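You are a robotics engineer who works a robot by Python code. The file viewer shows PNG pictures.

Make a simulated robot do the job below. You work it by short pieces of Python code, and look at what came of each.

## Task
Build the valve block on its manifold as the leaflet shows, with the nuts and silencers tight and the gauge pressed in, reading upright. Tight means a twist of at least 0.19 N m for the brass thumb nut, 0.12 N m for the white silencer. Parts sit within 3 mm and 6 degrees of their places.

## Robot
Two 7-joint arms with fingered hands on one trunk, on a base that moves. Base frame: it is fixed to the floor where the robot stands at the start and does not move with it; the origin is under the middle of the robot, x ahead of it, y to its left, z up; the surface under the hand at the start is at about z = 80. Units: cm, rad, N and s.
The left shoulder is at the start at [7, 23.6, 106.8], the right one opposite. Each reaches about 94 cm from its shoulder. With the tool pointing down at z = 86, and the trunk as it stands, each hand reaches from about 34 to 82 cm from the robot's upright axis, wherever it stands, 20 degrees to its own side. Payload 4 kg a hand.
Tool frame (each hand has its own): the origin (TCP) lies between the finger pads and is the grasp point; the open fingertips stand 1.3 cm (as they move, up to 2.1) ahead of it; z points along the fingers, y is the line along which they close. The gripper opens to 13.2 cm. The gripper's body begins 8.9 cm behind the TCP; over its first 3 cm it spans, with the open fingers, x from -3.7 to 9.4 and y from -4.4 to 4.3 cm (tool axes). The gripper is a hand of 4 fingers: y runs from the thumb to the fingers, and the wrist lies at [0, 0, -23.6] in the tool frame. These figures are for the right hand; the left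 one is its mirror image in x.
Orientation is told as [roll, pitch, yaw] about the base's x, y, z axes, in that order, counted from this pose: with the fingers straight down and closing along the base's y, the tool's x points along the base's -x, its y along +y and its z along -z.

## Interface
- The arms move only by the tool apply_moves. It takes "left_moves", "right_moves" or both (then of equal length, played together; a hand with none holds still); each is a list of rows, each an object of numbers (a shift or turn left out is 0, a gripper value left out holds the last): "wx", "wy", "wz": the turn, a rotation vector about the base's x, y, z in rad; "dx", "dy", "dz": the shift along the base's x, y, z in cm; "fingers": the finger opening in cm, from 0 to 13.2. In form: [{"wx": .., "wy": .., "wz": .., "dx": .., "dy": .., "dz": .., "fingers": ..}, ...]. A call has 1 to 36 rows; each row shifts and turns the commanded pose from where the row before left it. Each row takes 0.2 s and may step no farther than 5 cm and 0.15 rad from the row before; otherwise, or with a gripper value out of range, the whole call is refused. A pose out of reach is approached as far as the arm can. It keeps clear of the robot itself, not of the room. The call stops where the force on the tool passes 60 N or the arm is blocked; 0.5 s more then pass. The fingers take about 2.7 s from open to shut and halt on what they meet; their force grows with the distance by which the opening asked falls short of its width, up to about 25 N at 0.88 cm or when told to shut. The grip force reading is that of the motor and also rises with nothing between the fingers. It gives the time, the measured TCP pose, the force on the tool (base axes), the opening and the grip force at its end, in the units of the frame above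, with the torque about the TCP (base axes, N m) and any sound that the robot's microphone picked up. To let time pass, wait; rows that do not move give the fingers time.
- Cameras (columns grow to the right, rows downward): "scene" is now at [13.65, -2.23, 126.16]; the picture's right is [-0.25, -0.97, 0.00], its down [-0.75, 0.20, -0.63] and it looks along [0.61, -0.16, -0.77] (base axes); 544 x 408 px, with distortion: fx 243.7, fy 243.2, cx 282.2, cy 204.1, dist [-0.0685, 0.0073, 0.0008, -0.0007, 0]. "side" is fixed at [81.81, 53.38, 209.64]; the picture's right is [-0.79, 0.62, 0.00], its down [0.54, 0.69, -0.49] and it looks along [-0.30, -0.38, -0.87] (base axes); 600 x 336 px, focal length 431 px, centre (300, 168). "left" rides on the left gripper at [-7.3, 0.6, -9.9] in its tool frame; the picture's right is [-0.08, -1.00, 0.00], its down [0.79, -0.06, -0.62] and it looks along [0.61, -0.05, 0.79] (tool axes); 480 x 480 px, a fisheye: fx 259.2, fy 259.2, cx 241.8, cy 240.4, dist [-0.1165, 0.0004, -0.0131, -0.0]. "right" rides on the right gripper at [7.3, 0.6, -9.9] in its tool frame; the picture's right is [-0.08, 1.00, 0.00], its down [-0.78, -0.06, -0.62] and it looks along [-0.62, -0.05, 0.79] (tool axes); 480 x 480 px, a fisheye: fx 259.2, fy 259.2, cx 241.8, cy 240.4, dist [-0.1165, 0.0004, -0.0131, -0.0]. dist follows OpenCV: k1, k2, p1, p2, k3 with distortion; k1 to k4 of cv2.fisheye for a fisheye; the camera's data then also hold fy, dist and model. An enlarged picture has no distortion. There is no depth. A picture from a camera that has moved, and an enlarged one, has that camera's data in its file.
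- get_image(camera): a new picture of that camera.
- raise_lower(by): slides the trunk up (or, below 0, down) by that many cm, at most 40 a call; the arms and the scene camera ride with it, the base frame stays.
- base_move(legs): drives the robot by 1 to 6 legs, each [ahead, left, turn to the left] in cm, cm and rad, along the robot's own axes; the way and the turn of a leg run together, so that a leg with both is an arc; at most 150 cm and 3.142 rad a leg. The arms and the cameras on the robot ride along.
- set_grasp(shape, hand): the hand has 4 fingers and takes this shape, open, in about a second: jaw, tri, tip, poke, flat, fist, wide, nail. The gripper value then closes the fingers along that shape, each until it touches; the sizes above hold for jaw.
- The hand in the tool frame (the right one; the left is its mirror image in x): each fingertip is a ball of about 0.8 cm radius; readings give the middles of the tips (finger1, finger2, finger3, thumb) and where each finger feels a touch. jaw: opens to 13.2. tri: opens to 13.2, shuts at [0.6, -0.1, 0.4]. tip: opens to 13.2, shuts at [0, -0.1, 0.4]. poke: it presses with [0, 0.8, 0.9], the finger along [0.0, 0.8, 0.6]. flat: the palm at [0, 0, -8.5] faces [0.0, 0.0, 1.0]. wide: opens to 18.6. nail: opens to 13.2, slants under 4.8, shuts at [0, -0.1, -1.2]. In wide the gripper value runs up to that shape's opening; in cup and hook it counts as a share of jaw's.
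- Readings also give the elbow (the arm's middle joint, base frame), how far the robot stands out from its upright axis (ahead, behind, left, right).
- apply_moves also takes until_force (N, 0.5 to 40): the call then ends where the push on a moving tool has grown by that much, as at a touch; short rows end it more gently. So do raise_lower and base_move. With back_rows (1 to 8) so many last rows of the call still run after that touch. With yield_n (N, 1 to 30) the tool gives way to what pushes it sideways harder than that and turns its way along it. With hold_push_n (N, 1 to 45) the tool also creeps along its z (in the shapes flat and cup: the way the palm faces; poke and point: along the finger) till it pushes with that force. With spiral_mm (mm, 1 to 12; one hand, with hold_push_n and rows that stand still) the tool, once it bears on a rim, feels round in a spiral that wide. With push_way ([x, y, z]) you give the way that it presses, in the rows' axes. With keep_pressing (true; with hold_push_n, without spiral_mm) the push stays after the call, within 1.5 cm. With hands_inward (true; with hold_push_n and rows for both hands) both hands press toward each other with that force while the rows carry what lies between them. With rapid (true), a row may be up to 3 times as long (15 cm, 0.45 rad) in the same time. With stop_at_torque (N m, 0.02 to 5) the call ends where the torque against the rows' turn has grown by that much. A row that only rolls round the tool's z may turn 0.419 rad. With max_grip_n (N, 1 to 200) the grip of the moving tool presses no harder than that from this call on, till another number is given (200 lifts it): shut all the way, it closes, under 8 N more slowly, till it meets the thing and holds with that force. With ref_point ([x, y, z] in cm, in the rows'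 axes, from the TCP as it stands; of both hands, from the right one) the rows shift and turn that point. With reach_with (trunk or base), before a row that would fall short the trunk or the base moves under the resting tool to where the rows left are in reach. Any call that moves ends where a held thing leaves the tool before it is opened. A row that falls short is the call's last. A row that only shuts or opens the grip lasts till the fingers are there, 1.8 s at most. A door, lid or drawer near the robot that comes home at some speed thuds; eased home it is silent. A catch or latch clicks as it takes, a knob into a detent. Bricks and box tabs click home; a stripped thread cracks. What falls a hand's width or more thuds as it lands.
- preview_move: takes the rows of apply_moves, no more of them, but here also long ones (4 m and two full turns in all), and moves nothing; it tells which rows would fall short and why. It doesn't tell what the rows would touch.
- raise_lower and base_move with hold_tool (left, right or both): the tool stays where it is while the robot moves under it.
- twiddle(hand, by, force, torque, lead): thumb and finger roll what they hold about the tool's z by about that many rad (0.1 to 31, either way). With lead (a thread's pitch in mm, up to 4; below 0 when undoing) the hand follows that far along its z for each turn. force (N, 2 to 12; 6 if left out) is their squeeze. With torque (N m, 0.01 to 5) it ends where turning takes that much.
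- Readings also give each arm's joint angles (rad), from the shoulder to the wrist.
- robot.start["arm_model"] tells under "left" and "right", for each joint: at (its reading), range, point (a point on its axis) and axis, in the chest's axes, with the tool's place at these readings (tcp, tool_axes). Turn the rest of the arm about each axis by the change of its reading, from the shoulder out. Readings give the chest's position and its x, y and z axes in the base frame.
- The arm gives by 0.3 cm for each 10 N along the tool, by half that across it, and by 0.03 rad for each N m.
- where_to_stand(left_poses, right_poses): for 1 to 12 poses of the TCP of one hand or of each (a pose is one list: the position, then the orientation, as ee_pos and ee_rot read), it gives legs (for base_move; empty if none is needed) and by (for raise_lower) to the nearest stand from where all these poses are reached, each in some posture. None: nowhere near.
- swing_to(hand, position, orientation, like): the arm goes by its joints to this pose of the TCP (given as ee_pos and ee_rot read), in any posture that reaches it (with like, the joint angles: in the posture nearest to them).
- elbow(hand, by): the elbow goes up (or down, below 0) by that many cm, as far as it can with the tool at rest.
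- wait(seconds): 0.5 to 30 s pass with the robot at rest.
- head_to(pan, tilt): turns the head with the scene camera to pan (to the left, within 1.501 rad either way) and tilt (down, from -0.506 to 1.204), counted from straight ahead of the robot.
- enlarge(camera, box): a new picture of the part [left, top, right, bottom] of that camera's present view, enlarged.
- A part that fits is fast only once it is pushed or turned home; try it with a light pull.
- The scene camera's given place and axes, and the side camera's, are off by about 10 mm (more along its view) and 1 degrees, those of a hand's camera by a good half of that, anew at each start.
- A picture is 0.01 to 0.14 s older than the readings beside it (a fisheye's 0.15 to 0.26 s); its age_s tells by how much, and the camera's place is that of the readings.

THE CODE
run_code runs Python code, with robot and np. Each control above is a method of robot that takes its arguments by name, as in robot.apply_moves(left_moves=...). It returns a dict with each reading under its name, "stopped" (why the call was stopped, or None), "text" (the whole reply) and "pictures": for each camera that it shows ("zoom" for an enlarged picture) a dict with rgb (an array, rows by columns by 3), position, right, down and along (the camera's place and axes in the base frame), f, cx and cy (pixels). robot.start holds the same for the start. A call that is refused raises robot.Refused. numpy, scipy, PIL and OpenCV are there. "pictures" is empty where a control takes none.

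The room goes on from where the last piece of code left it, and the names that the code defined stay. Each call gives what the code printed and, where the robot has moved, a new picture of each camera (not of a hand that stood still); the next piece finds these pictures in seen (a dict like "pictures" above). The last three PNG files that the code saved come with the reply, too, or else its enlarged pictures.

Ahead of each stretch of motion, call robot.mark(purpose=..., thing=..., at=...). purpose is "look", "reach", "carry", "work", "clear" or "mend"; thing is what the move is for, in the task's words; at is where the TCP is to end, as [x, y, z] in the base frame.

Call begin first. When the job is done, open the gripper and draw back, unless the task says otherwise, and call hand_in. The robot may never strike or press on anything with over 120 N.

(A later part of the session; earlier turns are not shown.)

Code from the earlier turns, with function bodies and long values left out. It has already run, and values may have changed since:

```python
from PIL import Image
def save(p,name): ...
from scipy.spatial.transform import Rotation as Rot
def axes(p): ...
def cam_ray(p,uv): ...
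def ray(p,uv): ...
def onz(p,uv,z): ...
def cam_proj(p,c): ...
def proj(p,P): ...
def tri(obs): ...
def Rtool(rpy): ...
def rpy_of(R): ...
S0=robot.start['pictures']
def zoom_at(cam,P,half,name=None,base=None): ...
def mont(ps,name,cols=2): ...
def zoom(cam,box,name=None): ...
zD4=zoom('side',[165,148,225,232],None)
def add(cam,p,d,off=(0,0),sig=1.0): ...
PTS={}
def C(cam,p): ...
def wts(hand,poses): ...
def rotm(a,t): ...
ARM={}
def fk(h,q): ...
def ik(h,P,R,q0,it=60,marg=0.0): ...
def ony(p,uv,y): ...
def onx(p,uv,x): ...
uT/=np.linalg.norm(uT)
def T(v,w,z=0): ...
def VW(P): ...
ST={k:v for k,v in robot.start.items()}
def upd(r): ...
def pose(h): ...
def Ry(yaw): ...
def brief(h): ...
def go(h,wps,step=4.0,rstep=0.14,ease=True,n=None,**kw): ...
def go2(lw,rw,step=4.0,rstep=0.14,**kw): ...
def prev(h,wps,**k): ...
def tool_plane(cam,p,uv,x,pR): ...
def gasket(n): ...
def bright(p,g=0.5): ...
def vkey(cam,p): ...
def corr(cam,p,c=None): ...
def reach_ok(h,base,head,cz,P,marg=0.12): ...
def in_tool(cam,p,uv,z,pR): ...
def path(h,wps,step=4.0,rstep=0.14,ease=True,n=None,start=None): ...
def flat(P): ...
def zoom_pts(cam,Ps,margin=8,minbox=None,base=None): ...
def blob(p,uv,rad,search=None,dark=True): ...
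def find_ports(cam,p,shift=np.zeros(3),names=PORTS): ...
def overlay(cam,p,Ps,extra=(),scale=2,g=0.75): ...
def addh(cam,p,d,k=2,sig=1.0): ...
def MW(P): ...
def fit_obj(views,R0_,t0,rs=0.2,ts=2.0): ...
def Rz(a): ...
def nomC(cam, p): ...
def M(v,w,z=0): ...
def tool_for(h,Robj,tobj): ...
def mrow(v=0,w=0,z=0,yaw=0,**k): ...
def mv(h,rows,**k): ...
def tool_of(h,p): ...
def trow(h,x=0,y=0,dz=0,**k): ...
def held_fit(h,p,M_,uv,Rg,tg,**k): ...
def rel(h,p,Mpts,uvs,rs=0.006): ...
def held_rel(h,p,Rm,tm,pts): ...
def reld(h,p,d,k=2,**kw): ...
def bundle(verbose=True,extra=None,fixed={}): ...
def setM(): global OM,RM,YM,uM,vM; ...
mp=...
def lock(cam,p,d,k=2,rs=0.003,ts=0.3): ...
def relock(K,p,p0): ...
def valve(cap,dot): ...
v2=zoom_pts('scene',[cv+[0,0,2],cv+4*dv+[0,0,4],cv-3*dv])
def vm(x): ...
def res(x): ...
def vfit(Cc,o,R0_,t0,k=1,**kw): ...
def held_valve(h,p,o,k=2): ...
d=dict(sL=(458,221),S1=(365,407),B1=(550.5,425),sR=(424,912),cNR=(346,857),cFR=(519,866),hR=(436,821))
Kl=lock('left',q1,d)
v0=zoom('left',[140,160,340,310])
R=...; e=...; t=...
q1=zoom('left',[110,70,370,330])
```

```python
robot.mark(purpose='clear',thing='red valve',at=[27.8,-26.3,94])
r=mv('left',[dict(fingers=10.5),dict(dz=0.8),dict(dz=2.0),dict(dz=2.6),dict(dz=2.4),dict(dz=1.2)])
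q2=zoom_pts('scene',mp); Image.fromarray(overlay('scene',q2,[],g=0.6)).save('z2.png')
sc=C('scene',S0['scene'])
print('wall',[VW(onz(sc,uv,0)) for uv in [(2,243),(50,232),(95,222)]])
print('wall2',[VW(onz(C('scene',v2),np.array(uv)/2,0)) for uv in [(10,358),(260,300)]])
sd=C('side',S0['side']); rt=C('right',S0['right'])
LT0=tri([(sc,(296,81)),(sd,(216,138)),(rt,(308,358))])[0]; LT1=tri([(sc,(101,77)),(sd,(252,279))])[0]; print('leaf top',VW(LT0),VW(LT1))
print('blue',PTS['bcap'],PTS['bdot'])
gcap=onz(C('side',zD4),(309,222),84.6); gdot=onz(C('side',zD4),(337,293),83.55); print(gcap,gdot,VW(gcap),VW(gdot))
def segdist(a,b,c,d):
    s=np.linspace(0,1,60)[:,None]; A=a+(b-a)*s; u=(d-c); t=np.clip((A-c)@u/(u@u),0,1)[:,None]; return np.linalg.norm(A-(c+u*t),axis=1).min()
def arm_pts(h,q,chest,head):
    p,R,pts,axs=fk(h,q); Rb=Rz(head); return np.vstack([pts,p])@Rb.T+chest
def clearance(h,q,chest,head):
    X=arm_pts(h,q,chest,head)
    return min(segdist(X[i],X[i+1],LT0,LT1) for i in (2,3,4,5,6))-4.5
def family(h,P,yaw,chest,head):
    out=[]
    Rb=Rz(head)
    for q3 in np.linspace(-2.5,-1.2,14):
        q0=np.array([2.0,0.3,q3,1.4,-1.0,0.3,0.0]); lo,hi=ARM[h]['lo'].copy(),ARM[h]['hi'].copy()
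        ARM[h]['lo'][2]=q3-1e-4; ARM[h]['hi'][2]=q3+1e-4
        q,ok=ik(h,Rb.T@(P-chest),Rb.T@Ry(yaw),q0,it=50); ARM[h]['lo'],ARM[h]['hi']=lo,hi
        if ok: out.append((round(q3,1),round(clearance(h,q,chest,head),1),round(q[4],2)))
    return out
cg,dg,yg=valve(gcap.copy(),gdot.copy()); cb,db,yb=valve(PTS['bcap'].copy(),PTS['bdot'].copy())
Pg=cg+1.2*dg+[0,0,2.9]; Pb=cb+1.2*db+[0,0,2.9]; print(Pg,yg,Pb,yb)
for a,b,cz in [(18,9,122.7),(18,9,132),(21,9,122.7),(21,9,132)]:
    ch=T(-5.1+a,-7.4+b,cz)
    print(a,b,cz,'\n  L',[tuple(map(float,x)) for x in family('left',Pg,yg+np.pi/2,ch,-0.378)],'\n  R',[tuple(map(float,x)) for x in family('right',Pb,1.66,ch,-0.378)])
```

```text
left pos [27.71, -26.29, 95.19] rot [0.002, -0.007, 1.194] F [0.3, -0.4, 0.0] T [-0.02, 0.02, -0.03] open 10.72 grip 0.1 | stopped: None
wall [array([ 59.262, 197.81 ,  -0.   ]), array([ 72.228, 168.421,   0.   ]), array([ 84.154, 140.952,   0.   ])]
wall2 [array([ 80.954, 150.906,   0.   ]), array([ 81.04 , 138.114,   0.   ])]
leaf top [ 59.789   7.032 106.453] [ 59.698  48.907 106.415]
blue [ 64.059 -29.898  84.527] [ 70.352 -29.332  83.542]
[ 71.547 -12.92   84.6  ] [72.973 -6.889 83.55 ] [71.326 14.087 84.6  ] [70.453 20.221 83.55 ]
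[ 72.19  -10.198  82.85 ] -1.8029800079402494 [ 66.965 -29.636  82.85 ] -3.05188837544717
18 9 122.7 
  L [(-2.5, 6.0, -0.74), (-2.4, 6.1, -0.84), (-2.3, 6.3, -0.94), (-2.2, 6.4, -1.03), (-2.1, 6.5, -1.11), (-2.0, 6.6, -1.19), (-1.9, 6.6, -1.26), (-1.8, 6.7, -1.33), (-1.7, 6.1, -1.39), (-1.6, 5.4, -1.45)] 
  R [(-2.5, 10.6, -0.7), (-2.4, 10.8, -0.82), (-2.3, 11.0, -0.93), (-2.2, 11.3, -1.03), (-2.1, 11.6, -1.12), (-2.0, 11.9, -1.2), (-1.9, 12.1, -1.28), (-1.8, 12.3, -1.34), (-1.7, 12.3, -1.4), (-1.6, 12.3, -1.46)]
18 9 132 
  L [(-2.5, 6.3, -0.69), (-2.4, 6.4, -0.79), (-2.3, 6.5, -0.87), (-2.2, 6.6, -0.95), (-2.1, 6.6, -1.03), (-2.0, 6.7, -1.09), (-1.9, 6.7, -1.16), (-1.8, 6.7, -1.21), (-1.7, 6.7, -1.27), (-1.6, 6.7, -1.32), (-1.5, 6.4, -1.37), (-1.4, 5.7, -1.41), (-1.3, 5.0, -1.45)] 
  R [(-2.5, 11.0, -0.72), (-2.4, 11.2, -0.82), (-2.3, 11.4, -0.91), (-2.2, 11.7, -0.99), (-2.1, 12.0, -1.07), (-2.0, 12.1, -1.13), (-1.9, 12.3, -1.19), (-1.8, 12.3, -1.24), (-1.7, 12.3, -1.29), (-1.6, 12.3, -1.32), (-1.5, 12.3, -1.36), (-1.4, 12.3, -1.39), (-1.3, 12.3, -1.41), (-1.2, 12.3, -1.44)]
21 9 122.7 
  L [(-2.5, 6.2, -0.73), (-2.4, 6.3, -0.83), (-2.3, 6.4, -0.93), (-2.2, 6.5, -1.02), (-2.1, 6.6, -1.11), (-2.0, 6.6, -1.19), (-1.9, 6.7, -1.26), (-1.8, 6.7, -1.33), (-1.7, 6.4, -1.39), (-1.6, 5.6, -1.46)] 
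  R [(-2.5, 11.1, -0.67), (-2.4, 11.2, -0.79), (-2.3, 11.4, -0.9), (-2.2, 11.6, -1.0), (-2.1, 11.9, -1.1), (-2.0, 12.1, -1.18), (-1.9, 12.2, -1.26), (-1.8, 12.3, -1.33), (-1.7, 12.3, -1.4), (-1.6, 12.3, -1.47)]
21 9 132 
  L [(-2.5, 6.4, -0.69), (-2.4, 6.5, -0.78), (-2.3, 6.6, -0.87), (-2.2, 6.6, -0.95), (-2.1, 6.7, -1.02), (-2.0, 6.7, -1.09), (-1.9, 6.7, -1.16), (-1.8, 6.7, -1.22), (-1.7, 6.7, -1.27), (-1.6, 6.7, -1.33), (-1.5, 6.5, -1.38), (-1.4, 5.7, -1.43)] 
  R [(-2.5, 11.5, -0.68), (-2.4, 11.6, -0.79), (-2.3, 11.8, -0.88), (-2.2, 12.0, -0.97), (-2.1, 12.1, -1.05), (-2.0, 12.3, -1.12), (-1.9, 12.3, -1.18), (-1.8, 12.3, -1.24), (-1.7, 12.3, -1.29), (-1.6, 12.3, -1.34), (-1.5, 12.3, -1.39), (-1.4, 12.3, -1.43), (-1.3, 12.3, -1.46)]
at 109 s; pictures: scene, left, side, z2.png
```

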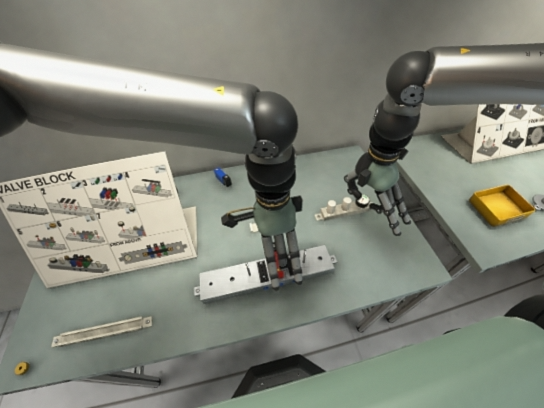

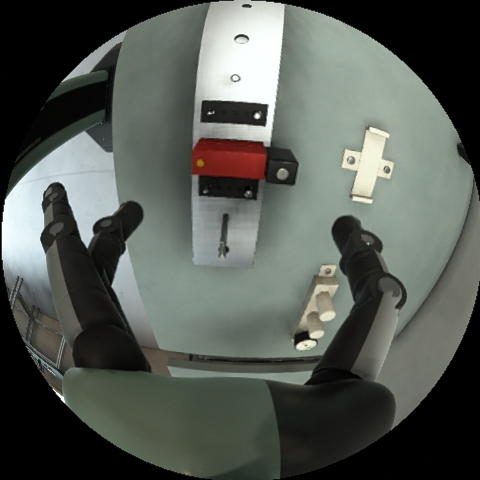

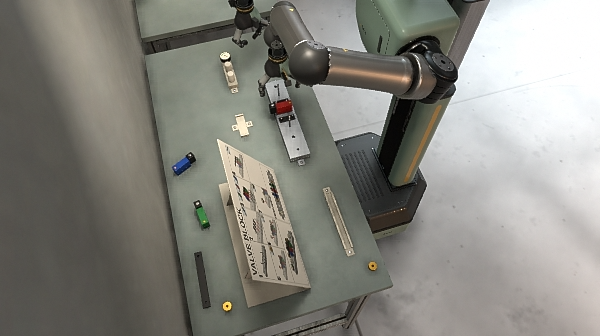

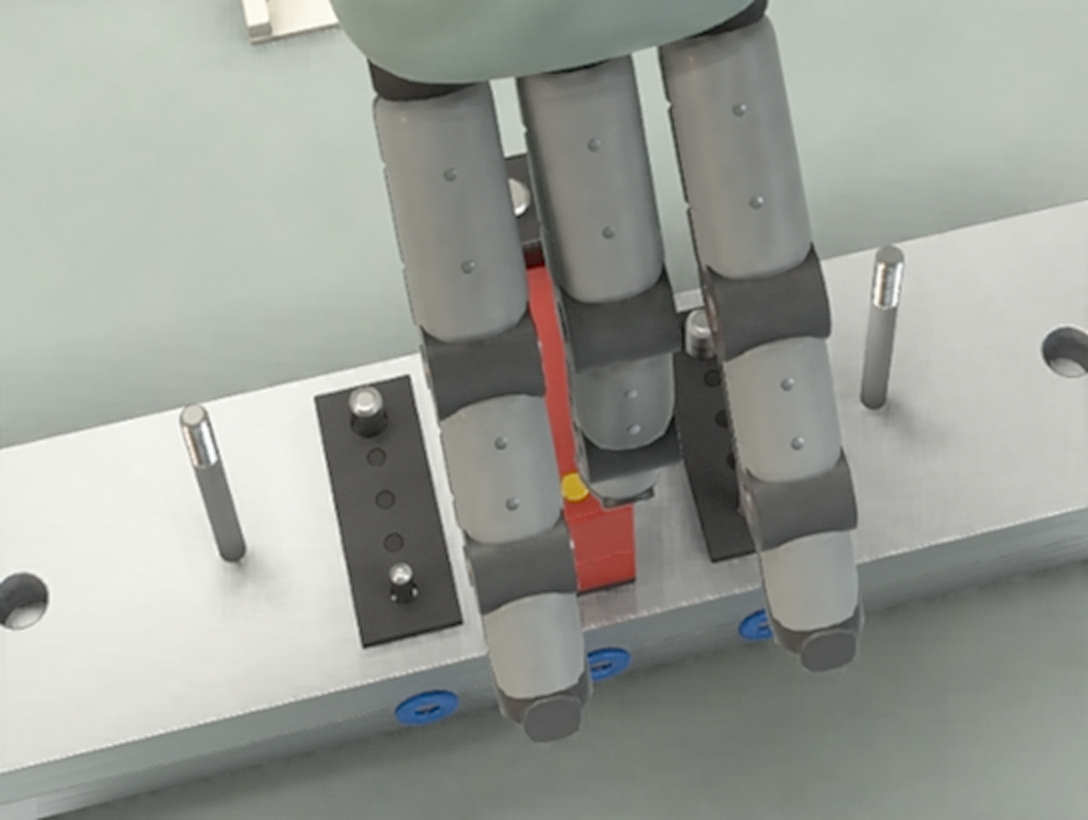

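```python
bv,bw,_=VW(np.array([*ST['robot x, y, heading'][:2],0])); print(bv,bw)
lw=[(T(44,-3,105),Ry(1.6),10.0),(T(bv+55,bw+15.5,112),Ry(2.09),None)]
rw=[(T(44,-28,96),None,9.7),(T(bv+56,bw-7,93),Ry(1.66),None)]
n=max(len(path('left',lw)),len(path('right',rw)))
pv=robot.preview_move(left_moves=path('left',lw,n=n),right_moves=path('right',rw,n=n))['text']; print(pv)
prev('left',lw+[(T(bv+60,bw+15.5,112),None,None)])
```

```text
-5.319827238921008 -7.49914249418119
every row is in reach
left fingertips at the last pose, as now bent (base frame): [[39.1, -13.8, 113.1], [44.0, -13.7, 111.4], [41.5, -17.7, 113.2], [54.6, -7.6, 111.6]]
right fingertips at the last pose, as now bent (base frame): [[32.0, -35.2, 94.0], [39.8, -32.2, 94.1], [31.4, -30.6, 94.2], [44.1, -31.8, 94.3]]
every row is in reach
left fingertips at the last pose, as now bent (base frame): [[43.8, -15.6, 113.1], [48.7, -15.5, 111.4], [46.2, -19.6, 113.2], [59.2, -9.4, 111.6]]
at 109 s; pictures: scene, side
```

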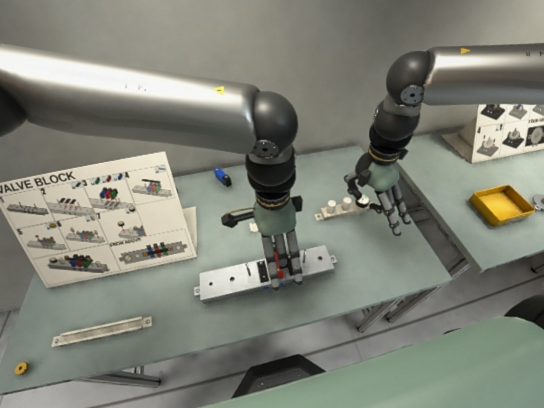

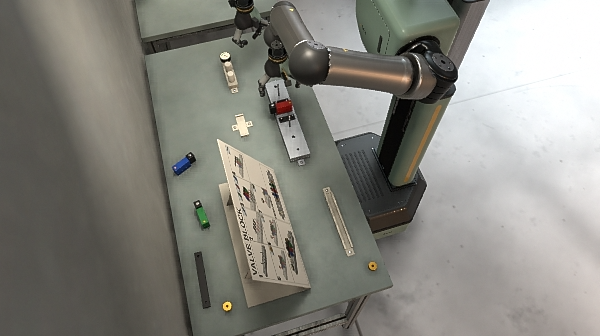

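```python
robot.mark(purpose='reach',thing='blue valve',at=list(Pb))
r=go2(lw,rw)
r=upd(robot.base_move(legs=[[18,9,0]])); brief('left'); brief('right'); print(ST['robot x, y, heading'],VW(pose('left')[0]),VW(pose('right')[0]),ST['left_joint angles'],ST['right_joint angles'])
v1=zoom_pts('right',[cb+[0,0,4],cb+5.3*db+[0,0,4],cb-3*db+[0,0,4],cb-3*db,cb+5*db],margin=20); Image.fromarray(bright(v1,0.6)).resize((960,960),Image.BICUBIC).save('z1.png')
```

```text
left pos [49.09, -10.66, 111.94] rot [0.002, 0.002, 2.094] F [-0.2, -0.2, -0.1] T [0.03, 0.0, 0.0] open 9.8 grip 0.2 | stopped: None
right pos [41.94, -32.2, 92.87] rot [0.004, 0.001, 1.661] F [0.1, 0.1, -0.2] T [0.0, 0.03, 0.0] open 9.47 grip 0.1 | stopped: None
left pos [69.18, -8.87, 111.93] rot [-0.001, 0.002, 2.091] F [-0.4, -0.3, -0.8] T [0.02, -0.02, -0.01] open 9.81 grip 0.1 | stopped: None
right pos [61.99, -30.32, 92.94] rot [0.0, 0.002, 1.66] F [-0.9, 1.0, -0.1] T [-0.01, -0.02, -0.02] open 9.47 grip 0.0 | stopped: None
[12.24, -3.63, -0.38] [ 67.645  16.993 111.93 ] [68.78  -5.602 92.94 ] [2.396, 0.386, -2.194, 1.63, -1.276, 0.728, 0.442] [1.943, 0.234, -2.075, 1.557, -1.161, 0.361, -0.733]
at 115 s; pictures: scene, right, left, side, z1.png
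```

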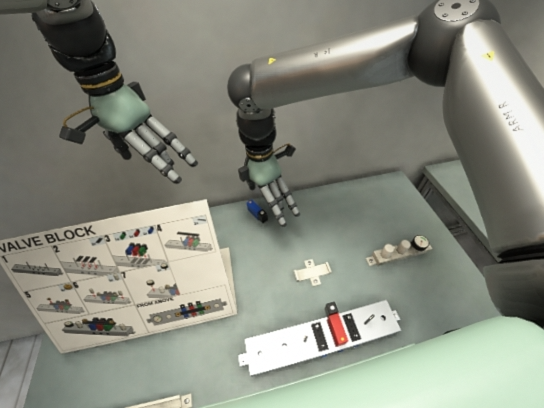

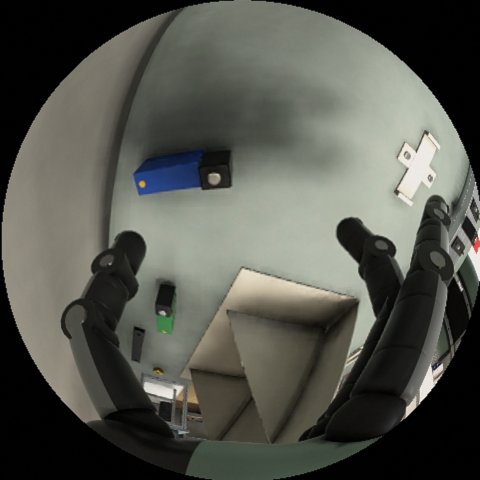

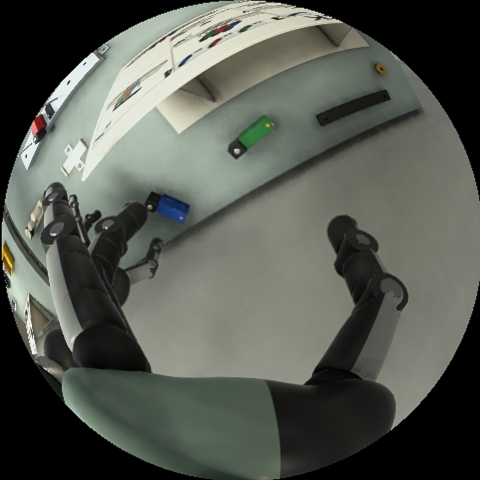

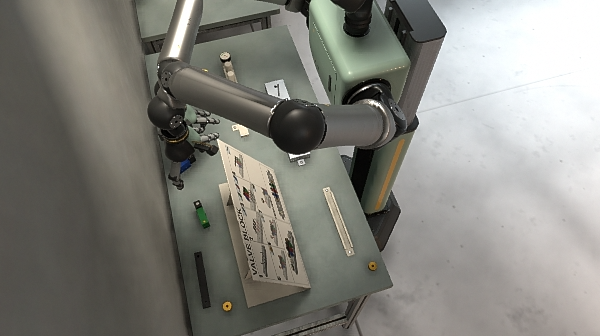

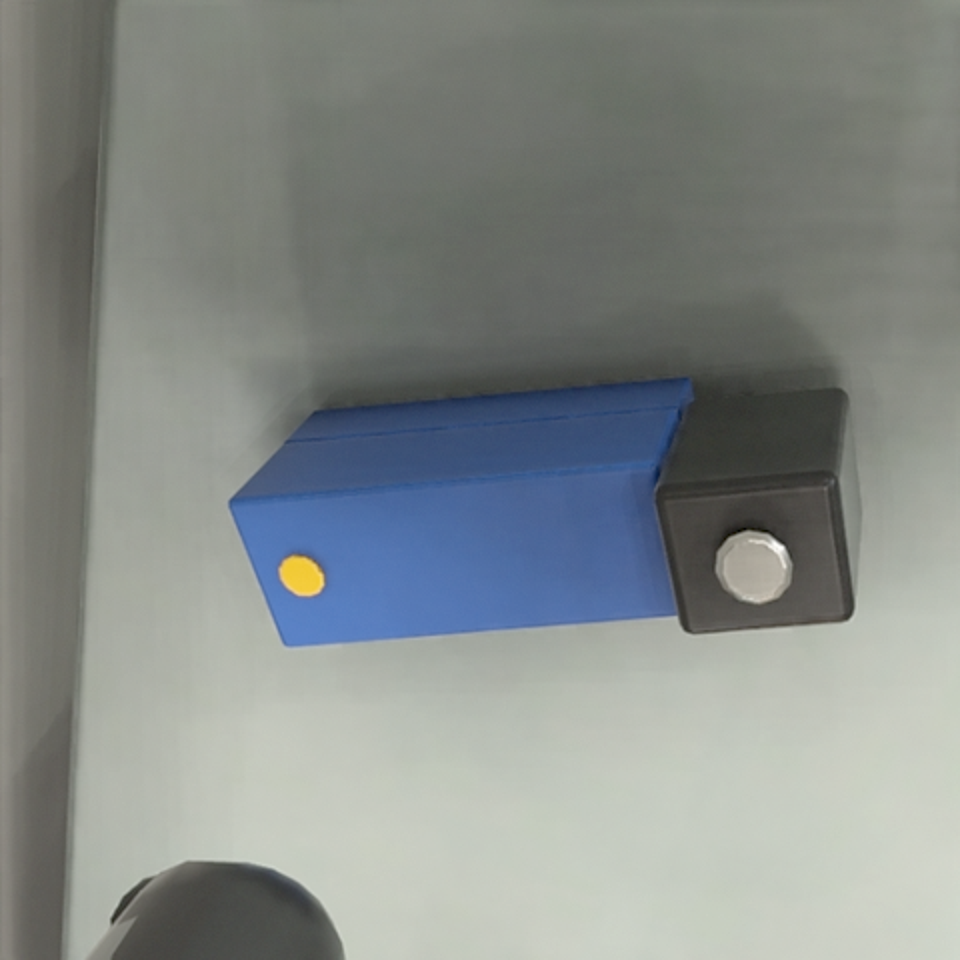

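```python
R,t,e=vfit(nomC('right',v1),dict(tfl=(229,503),tfr=(285,647),bfl=(315,410),bbl=(691,378),dot=(302,575),cap=(753,568)),Rz(yb),cb,k=2,rs=0.02)
eul=Rot.from_matrix(R).as_euler('xyz'); print(e,t,eul,cb,yb); cb=t.copy(); yb=eul[2]; db=Rz(yb)[:,0]
print('edge',[VW(onz(nomC('right',v1),np.array(u)/2,t[2])) for u in [(115,0),(65,950)]], 'pinch',VW(cb+1.2*db))
g1=zoom('left',[215,100,295,175]); g2=zoom('left',[305,50,400,135]); g3=zoom('right',[195,255,370,440])
Image.fromarray(bright(g1,0.6)).resize((960,960),Image.BICUBIC).save('z1.png'); Image.fromarray(bright(g2,0.6)).resize((960,960),Image.BICUBIC).save('z2.png'); save(g3,'z3.png')
```

```text
0.4893141198315386 [ 68.08  -29.696  79.834] [ 0.003  0.002 -3.044] [ 68.161 -29.529  79.95 ] -3.05188837544717
edge [array([80.453, -6.899, 79.834]), array([80.442, 10.241, 79.834])] pinch [73.153 -3.343 79.834]
at 115 s; pictures: z1.png, z2.png, z3.png
```

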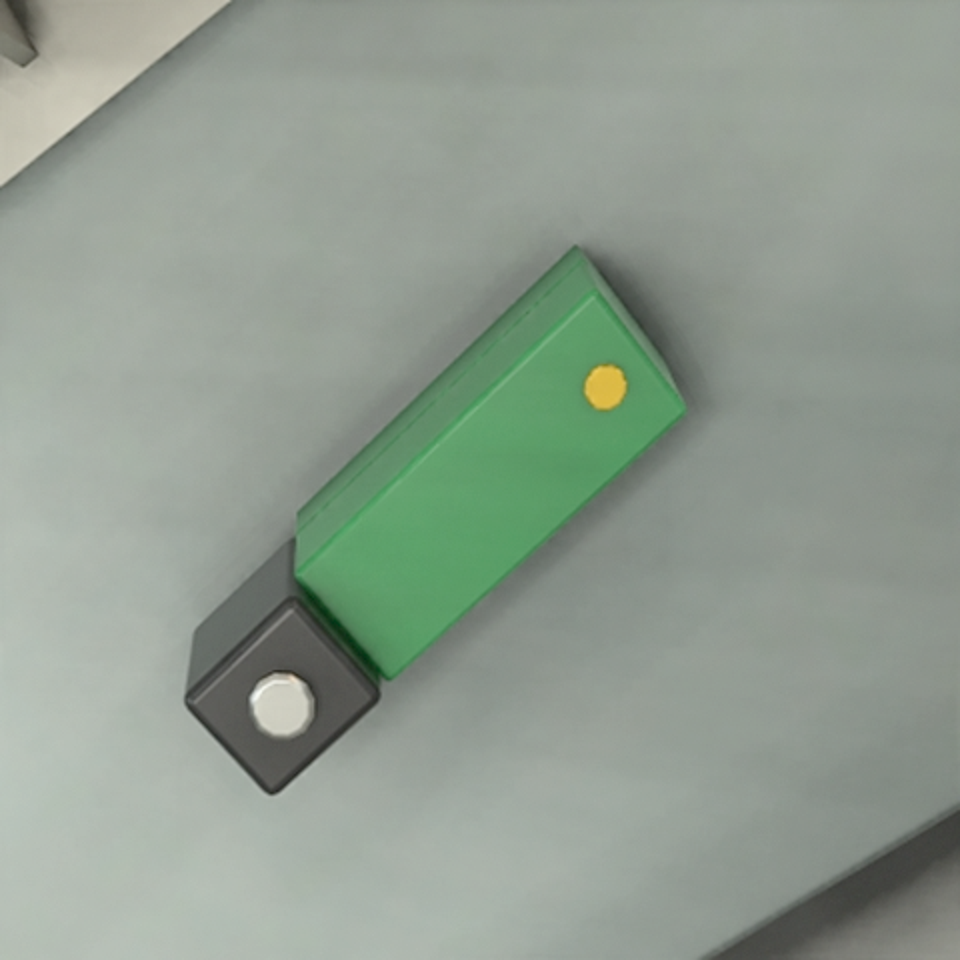

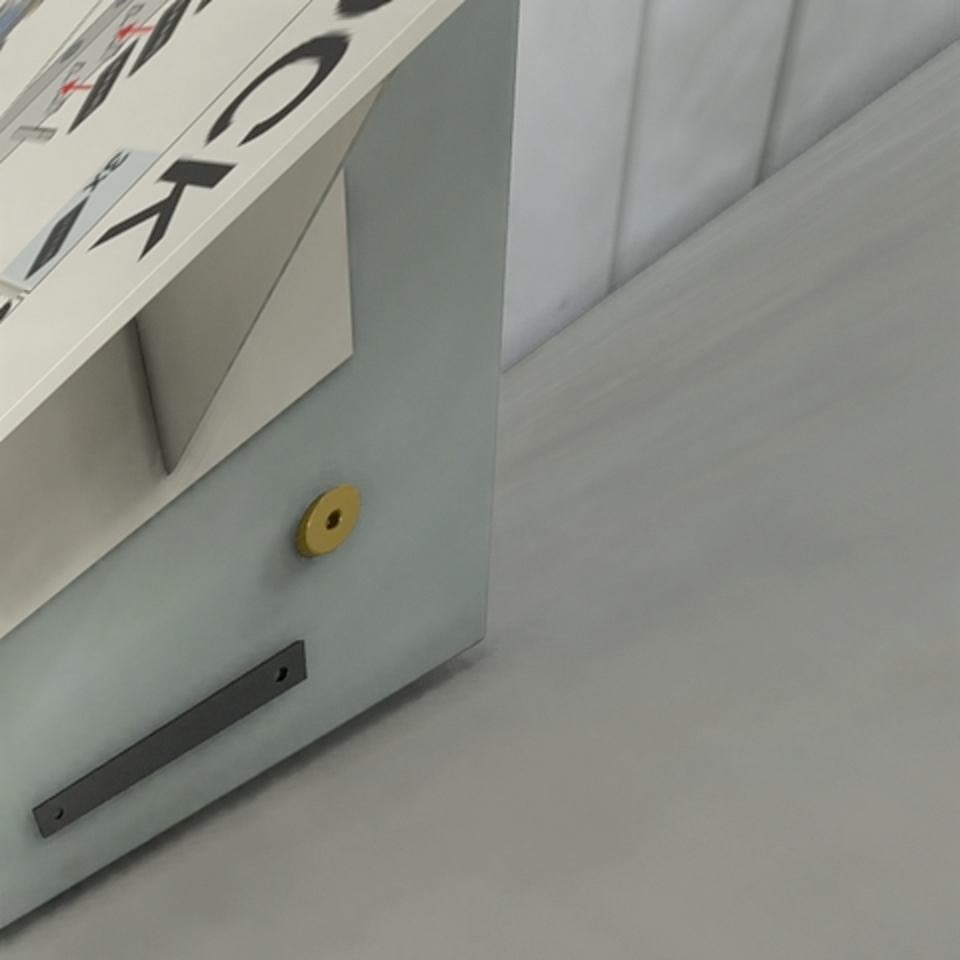

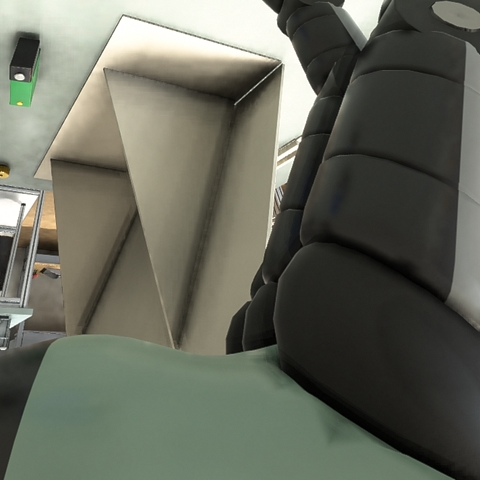

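```python
Lc=nomC('left',g1)
R,t,e=vfit(Lc,dict(tfr=(596,291),tfl=(687,408),tbr=(296,578),tbl=(389,682),bfr=(577,245),bbr=(297,513),dot=(605,386.5),cap=(281,706)),Rz(yg),cg,k=2,rs=0.02)
eul=Rot.from_matrix(R).as_euler('xyz'); print(e,t,eul,cg,yg); cg=t.copy(); yg=eul[2]; dg=Rz(yg)[:,0]; print(VW(cg+1.2*dg))
L2=nomC('left',g2)
print('wall',[VW(onz(L2,np.array(u)/2,0)) for u in [(503,373),(955,42)]],'corner',VW(onz(L2,np.array((484,638))/2,79.9)))
print('rib2',VW(onz(L2,np.array((170,474))/2,80.2)),'rib1',VW(onz(Lc,np.array((30,62))/2,80.2)),'base corner',VW(onz(L2,np.array((353,356))/2,80.1)))
Rc=nomC('right',g3); rb=onz(Rc,(104,68),80.2); print('rib1',VW(rb))
o,d=ray(Rc,(174,347)); s_=(rb@uT-o@uT)/(d@uT); print('rib1 top',VW(o+s_*d))
barH=[onz(L2,np.array(u)/2,80.5) for u in [(59,813),(281,674)]]; nutB=onz(L2,np.array((333,518))/2,80.9); print(barH,[VW(b) for b in barH],np.linalg.norm(barH[0]-barH[1]),nutB,VW(nutB))
Pb=cb+1.35*db+[0,0,2.9]
wps=[(Pb+[-0.5,0,5.0],Ry(yb+1.5*np.pi),None),(Pb+[0,0,3.2],None,None)]
r=go('right',wps,step=3)
v0=zoom('right',[130,120,350,320]); Image.fromarray(bright(v0,0.6)).resize((960,960),Image.BICUBIC).save('z1.png'); print(ST['right_fingertips'])
```

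```text
0.6987346148410588 [72.387 -9.062 79.621] [ 0.002  0.004 -1.798] [72.466 -9.03  79.95 ] -1.8029800079402494
[70.876 16.798 79.621]
wall [array([ 81.566, 119.4  ,   0.   ]), array([ 81.568, 161.312,   0.   ])] corner [80.271 55.183 79.9  ]
rib2 [62.608 40.51  80.2  ] rib1 [62.657 15.284 80.2  ] base corner [63.697 49.    80.1  ]
rib1 [62.665 15.153 80.2  ]
rib1 top [ 56.683  15.153 100.498]
[array([80.376,  0.434, 80.5  ]), array([85.942, 13.737, 80.5  ])] [array([74.672, 29.742, 80.5  ]), array([74.999, 44.159, 80.5  ])] 14.420763547369962 [81.622 18.712 80.9  ] [69.161 47.213 80.9  ]
right pos [66.71, -29.66, 85.84] rot [0.004, 0.001, 1.667] F [-0.1, 0.0, -0.4] T [-0.03, -0.04, 0.01] open 9.47 grip 0.1 | stopped: None
[[2.29, 10.13, -0.94], [-0.08, 5.67, 0.46], [-2.29, 10.34, -1.14], [-0.01, -5.76, 0.41]]
at 116 s; pictures: scene, right, side, z1.png
```

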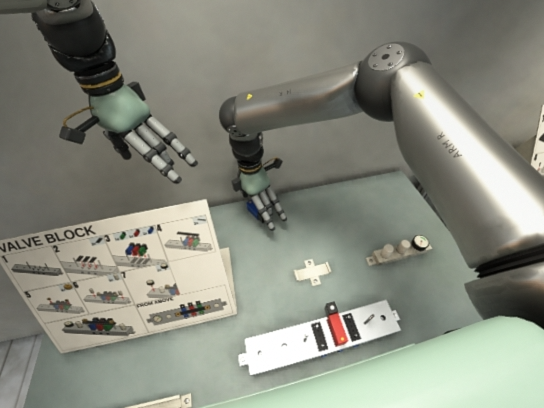

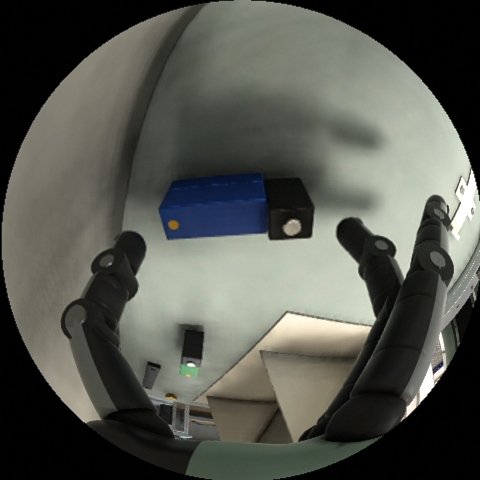

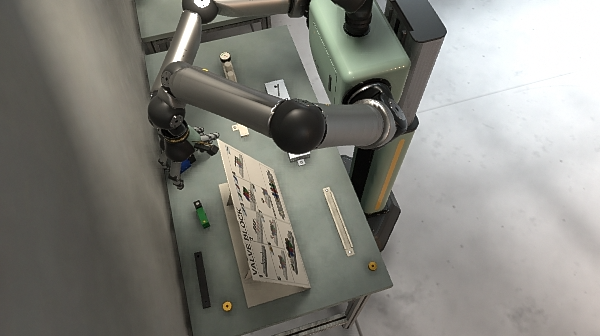

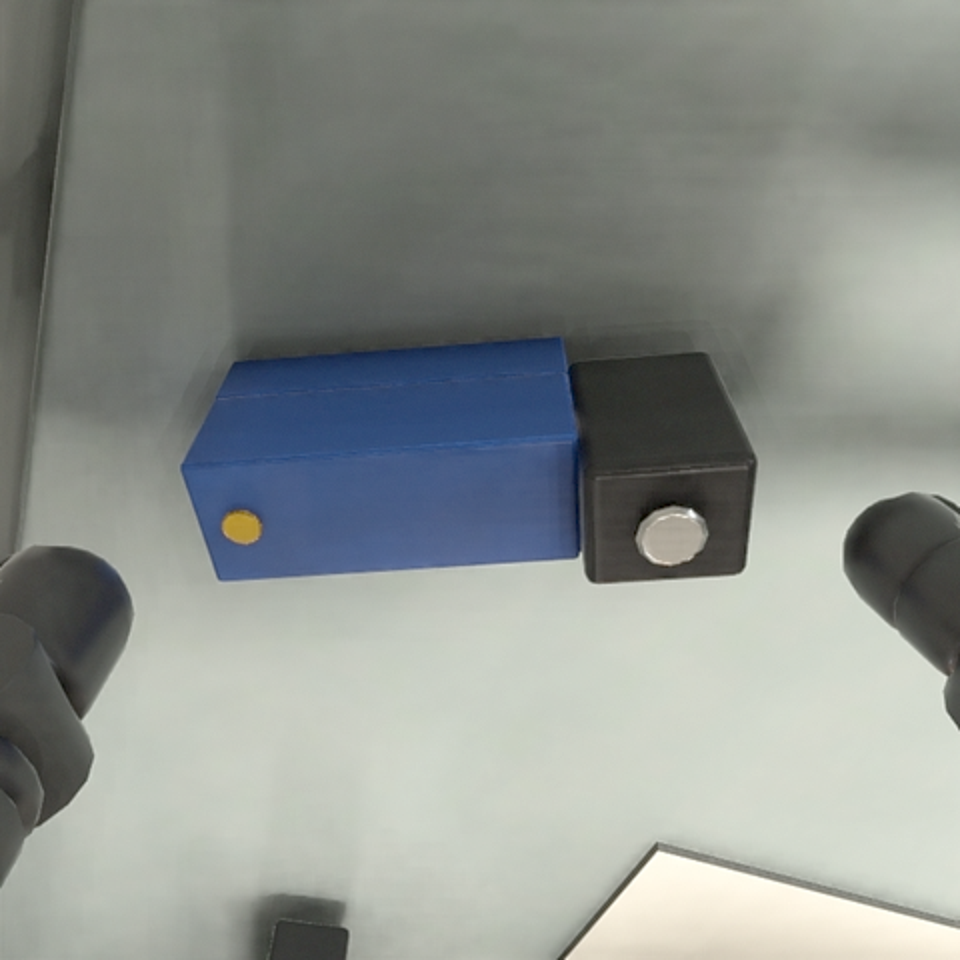

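```python
R,t,e=vfit(nomC('right',v0),dict(tfl=(181,467),tfr=(218,581),tbl=(577,438),tbr=(581,557),bfl=(235,362),bbl=(561,337),dot=(241,526),cap=(672,538)),Rz(yb),cb,k=2,rs=0.02)
pp,RR=tool_of('right',v0); c=RR.T@(t+R@[1.2,0,0]-pp); dy=Rot.from_matrix(R).as_euler('xyz')[2]+1.5*np.pi-rpy_of(RR)[2]; print(e,c,dy)
dz=-(c[2]-3.0)
r=mv('right',[trow('right',c[0],c[1]+0.1,dz*0.3,wz=float(dy),wx=-0.003),dict(dz=dz*0.45),dict(dz=dz*0.25)])
v0=zoom('right',[130,150,350,330]); Image.fromarray(bright(v0,0.6)).save('z0.png')
```

```text
0.4159598011255649 [-0.083 -0.129  6.029] 0.002530949519780501
right pos [66.76, -29.71, 82.94] rot [0.002, 0.001, 1.667] F [-0.7, -0.4, -0.2] T [-0.05, 0.03, 0.04] open 9.47 grip 0.0 | stopped: None
at 117 s; pictures: scene, right, side, z0.png
```

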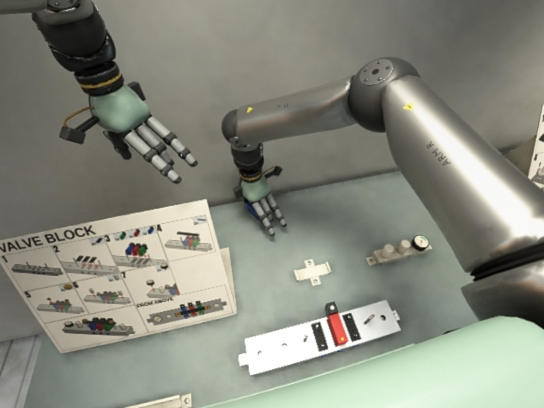

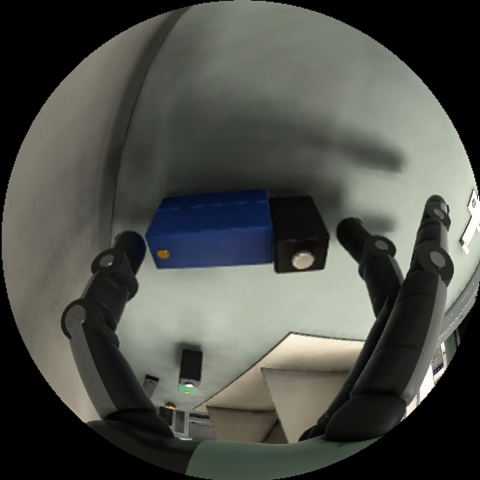

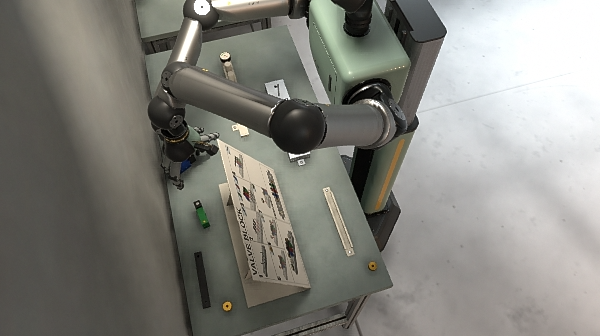

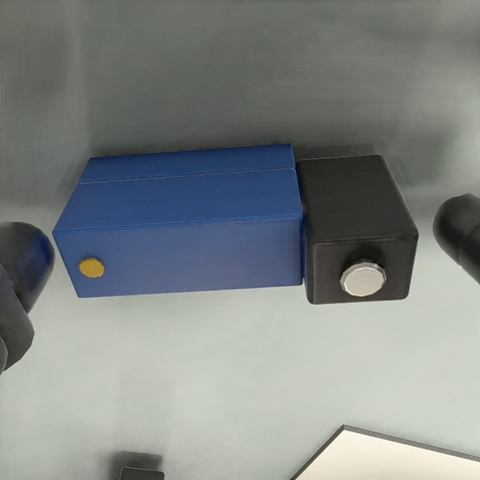

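```python
r=mv('right',[dict(fingers=0),{},{}],max_grip_n=15); print(ST['right_fingertips'],ST.get('right_touch'))
assert 7<ST['right_opening']<9
robot.mark(purpose='carry',thing='blue valve',at=list(M(1.2,3.8,3.4)))
r=mv('right',[dict(dz=0.6),mrow(-0.3,0,1.2),mrow(-0.8,0,1.8),mrow(-0.8,0,1.6)])
bv,bw,_=VW(np.array([*ST['robot x, y, heading'][:2],0]))
Pg=cg+1.2*dg; Pg[2]=82.9; yawg=yg+1.5*np.pi
rw=[(T(64,-9,93),np.array([0,0,0.5]),None),(T(bv+44,bw-19,97),np.array([0,0,1.4]),None)]
lw=[(T(72,17,111),None,None),(T(72,17,92),None,None)]
n=max(len(path('left',lw)),len(path('right',rw)))
print(robot.preview_move(left_moves=path('left',lw,n=n),right_moves=path('right',rw,n=n))['text'])
prev('left',lw+[(Pg+[0,0,5],Ry(yawg),None),(Pg,None,None)])
v0=zoom('right',[135,160,345,320]); Image.fromarray(bright(v0,0.6)).resize((960,960),Image.BICUBIC).save('z1.png')
```

```text
right pos [66.73, -29.71, 82.99] rot [0.002, 0.002, 1.667] F [0.1, 1.2, 2.8] T [-0.01, -0.03, 0.01] open 7.45 grip 14.7 | stopped: None
[[2.31, 8.28, 0.0], [-0.01, 4.43, 0.55], [-2.3, 8.28, 0.1], [-0.1, -4.99, 0.33]] [None, [0.05, 3.86, 0.57], None, [-0.04, -4.33, 0.37]]
right pos [64.86, -29.02, 88.11] rot [0.002, 0.002, 1.667] F [0.5, 0.1, -1.2] T [0.01, 0.02, -0.02] open 8.42 grip 14.8 | stopped: None
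every row is in reach
left fingertips at the last pose, as now bent (base frame): [[63.2, -13.6, 93.3], [68.2, -13.3, 91.6], [65.5, -17.5, 93.4], [78.4, -7.5, 91.7]]
right fingertips at the last pose, as now bent (base frame): [[51.6, -43.4, 96.7], [48.1, -41.4, 96.6], [47.5, -45.4, 96.7], [44.2, -32.8, 96.7]]
every row is in reach
left fingertips at the last pose, as now bent (base frame): [[67.6, -19.7, 84.2], [70.8, -15.9, 82.5], [72.1, -20.7, 84.3], [73.4, -4.5, 82.6]]
at 121 s; pictures: scene, right, side, z1.png
```

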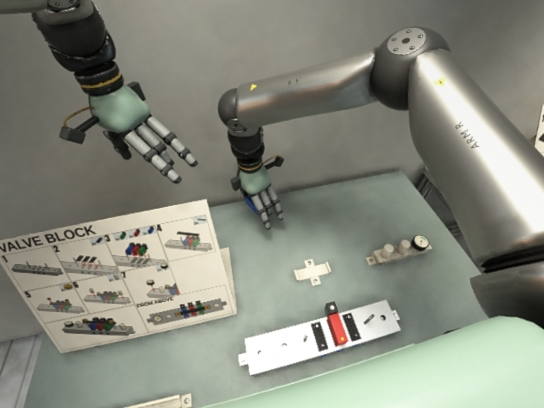

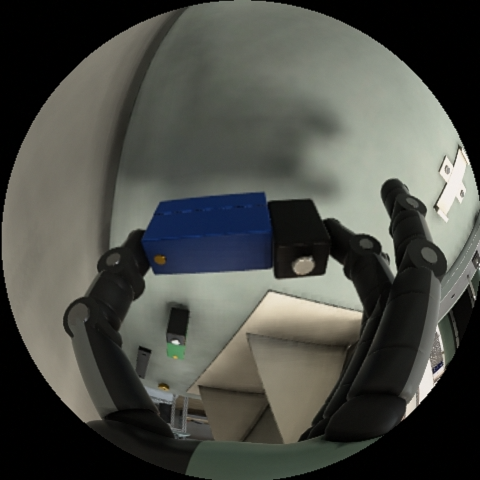

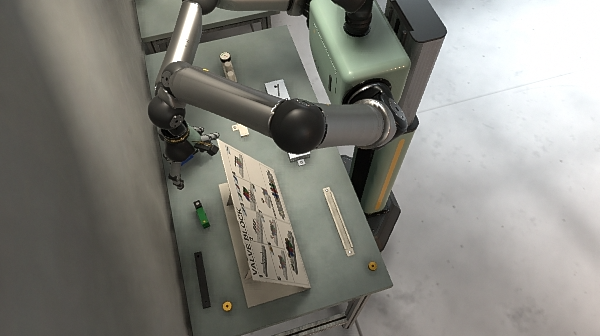

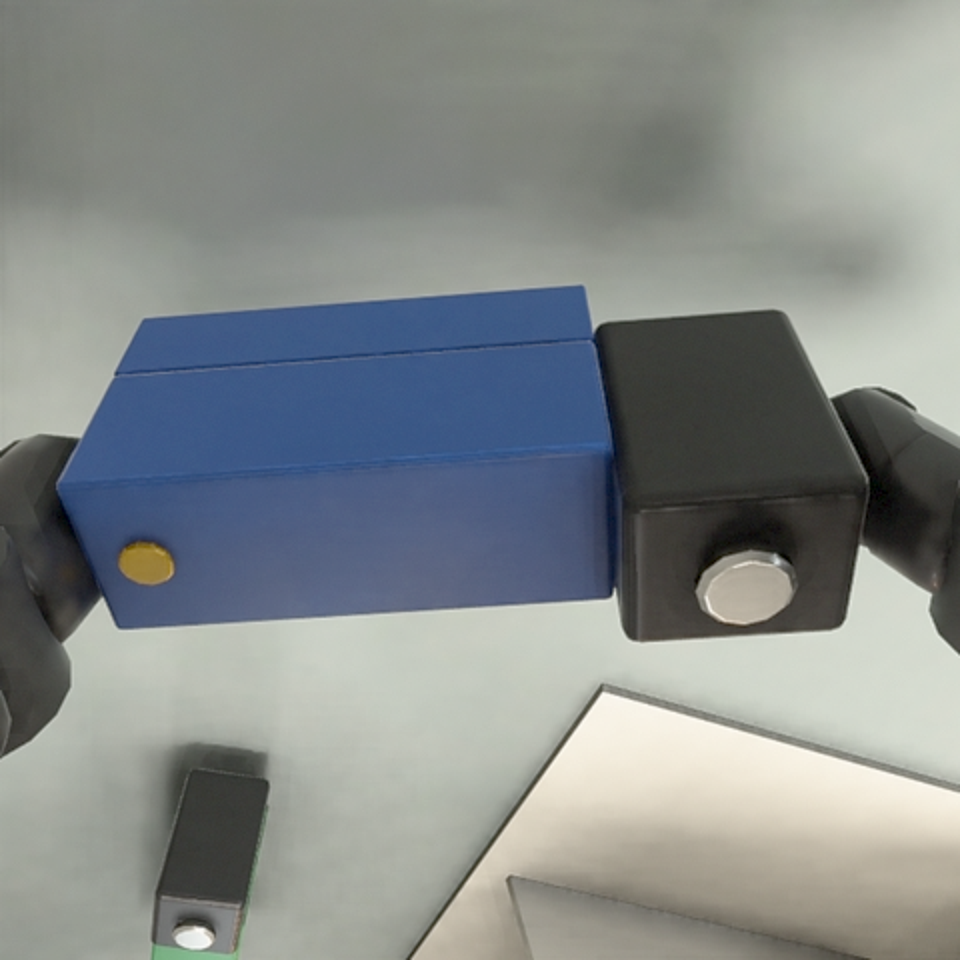

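```python
robot.mark(purpose='reach',thing='green valve',at=list(Pg))
r=go2(lw,rw); print(ST['left_joint angles'],ST['right_joint angles'])
ch=np.array(ST['chest position']); print('arm clearance',clearance('left',np.array(ST['left_joint angles']),ch,ST['robot x, y, heading'][2]),VW(pose('left')[0]))
g1=zoom_pts('left',[cg+[0,0,4],cg+5.3*dg+[0,0,4],cg-3*dg+[0,0,4],cg-3*dg,cg+5*dg],margin=20); Image.fromarray(bright(g1,0.6)).resize((960,960),Image.BICUBIC).save('z1.png')
g2=zoom('side',[140,120,280,260],'z2.png')
```

```text
left pos [73.3, -10.41, 92.17] rot [-0.001, 0.002, 2.091] F [-0.4, -0.1, 0.3] T [0.01, -0.02, 0.04] open 9.81 grip 0.0 | stopped: None
right pos [46.22, -37.36, 96.97] rot [-0.006, 0.001, -2.717] F [0.2, 0.3, -0.6] T [0.0, -0.03, 0.01] open 8.42 grip 14.8 | stopped: None
[1.981, 0.368, -2.229, 1.524, -1.08, 0.398, 0.457] [2.227, 0.661, -2.199, 2.171, -1.126, 0.309, -2.529]
arm clearance 7.583671419580504 [72.042 17.063 92.17 ]
at 125 s; pictures: scene, right, left, side, z1.png, z2.png
```

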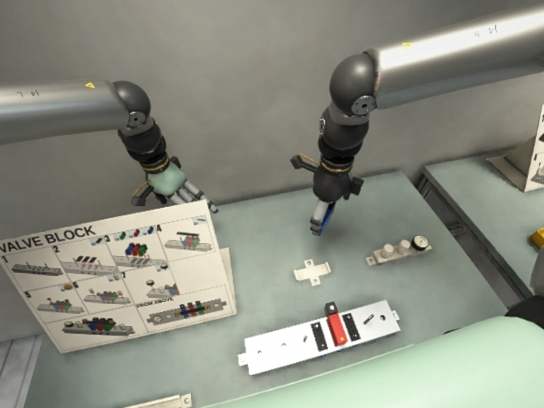

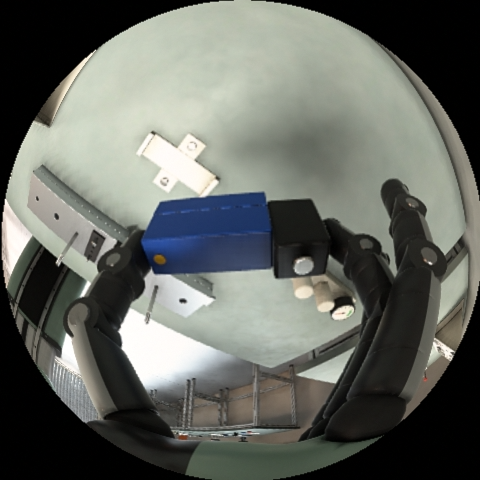

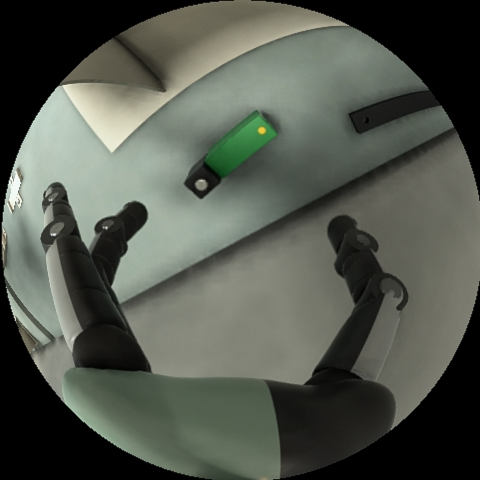

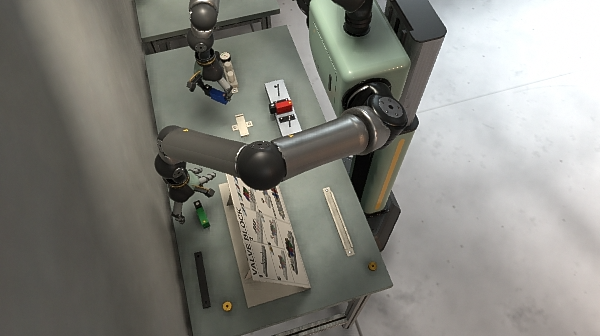

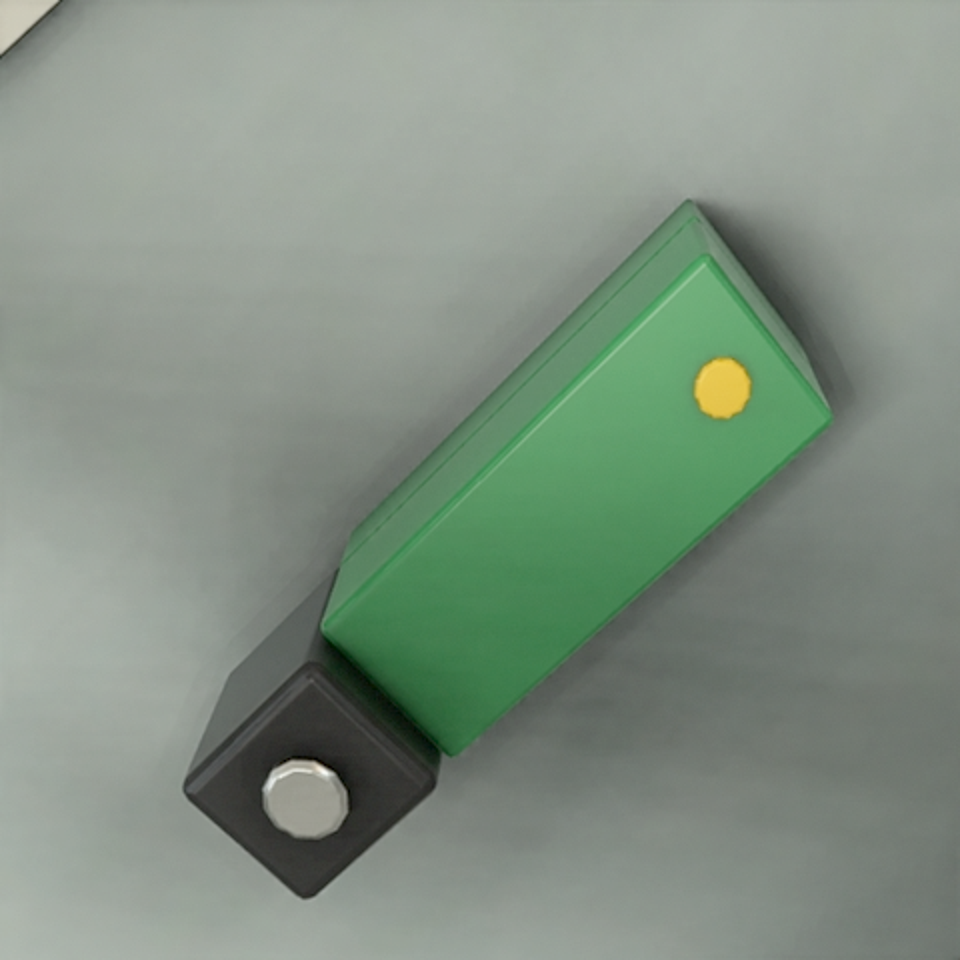

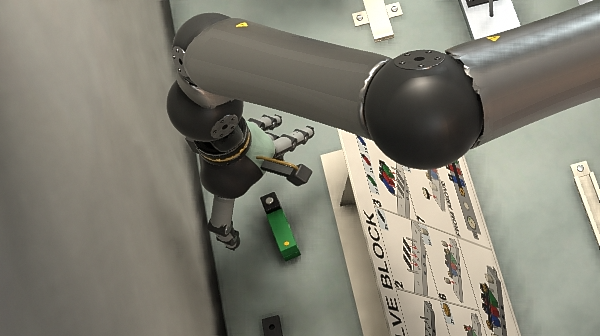

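```python
R,t,e=vfit(nomC('left',g1),dict(tfr=(707,252),tfl=(834,418),tbr=(319,628),tbl=(452,759),bfr=(690,198),bbr=(351,535),dot=(722,387.5),cap=(304,800)),Rz(yg),cg,k=2,rs=0.02)
eul=Rot.from_matrix(R).as_euler('xyz'); print(e,t,eul); cg=t.copy(); yg=eul[2]; dg=Rz(yg)[:,0]
Pg=cg+1.2*dg; Pg[2]=82.9; yawg=yg+1.5*np.pi
r=go('left',[(Pg+T(0.7,0.1,5.0),Ry(yawg-0.15),None),(Pg+[0,0,3.2],Ry(yawg),None)],step=2.5,rstep=0.13)
v0=zoom('left',[130,120,350,320]); Image.fromarray(bright(v0,0.6)).resize((960,960),Image.BICUBIC).save('z1.png'); print(ST['left_fingertips'])
g2=zoom('side',[160,140,280,240],'z2.png')
```

```text
0.4464147386031964 [72.545 -9.127 79.834] [ 0.005 -0.001 -1.801]
left pos [72.21, -10.29, 86.05] rot [-0.002, 0.001, 2.909] F [0.3, -0.1, 0.0] T [-0.02, 0.01, -0.03] open 9.81 grip 0.1 | stopped: None
[[-2.26, 10.32, -1.2], [0.05, 5.79, 0.59], [2.26, 10.19, -1.3], [0.03, -5.95, 0.38]]
at 127 s; pictures: scene, left, side, z1.png, z2.png
```

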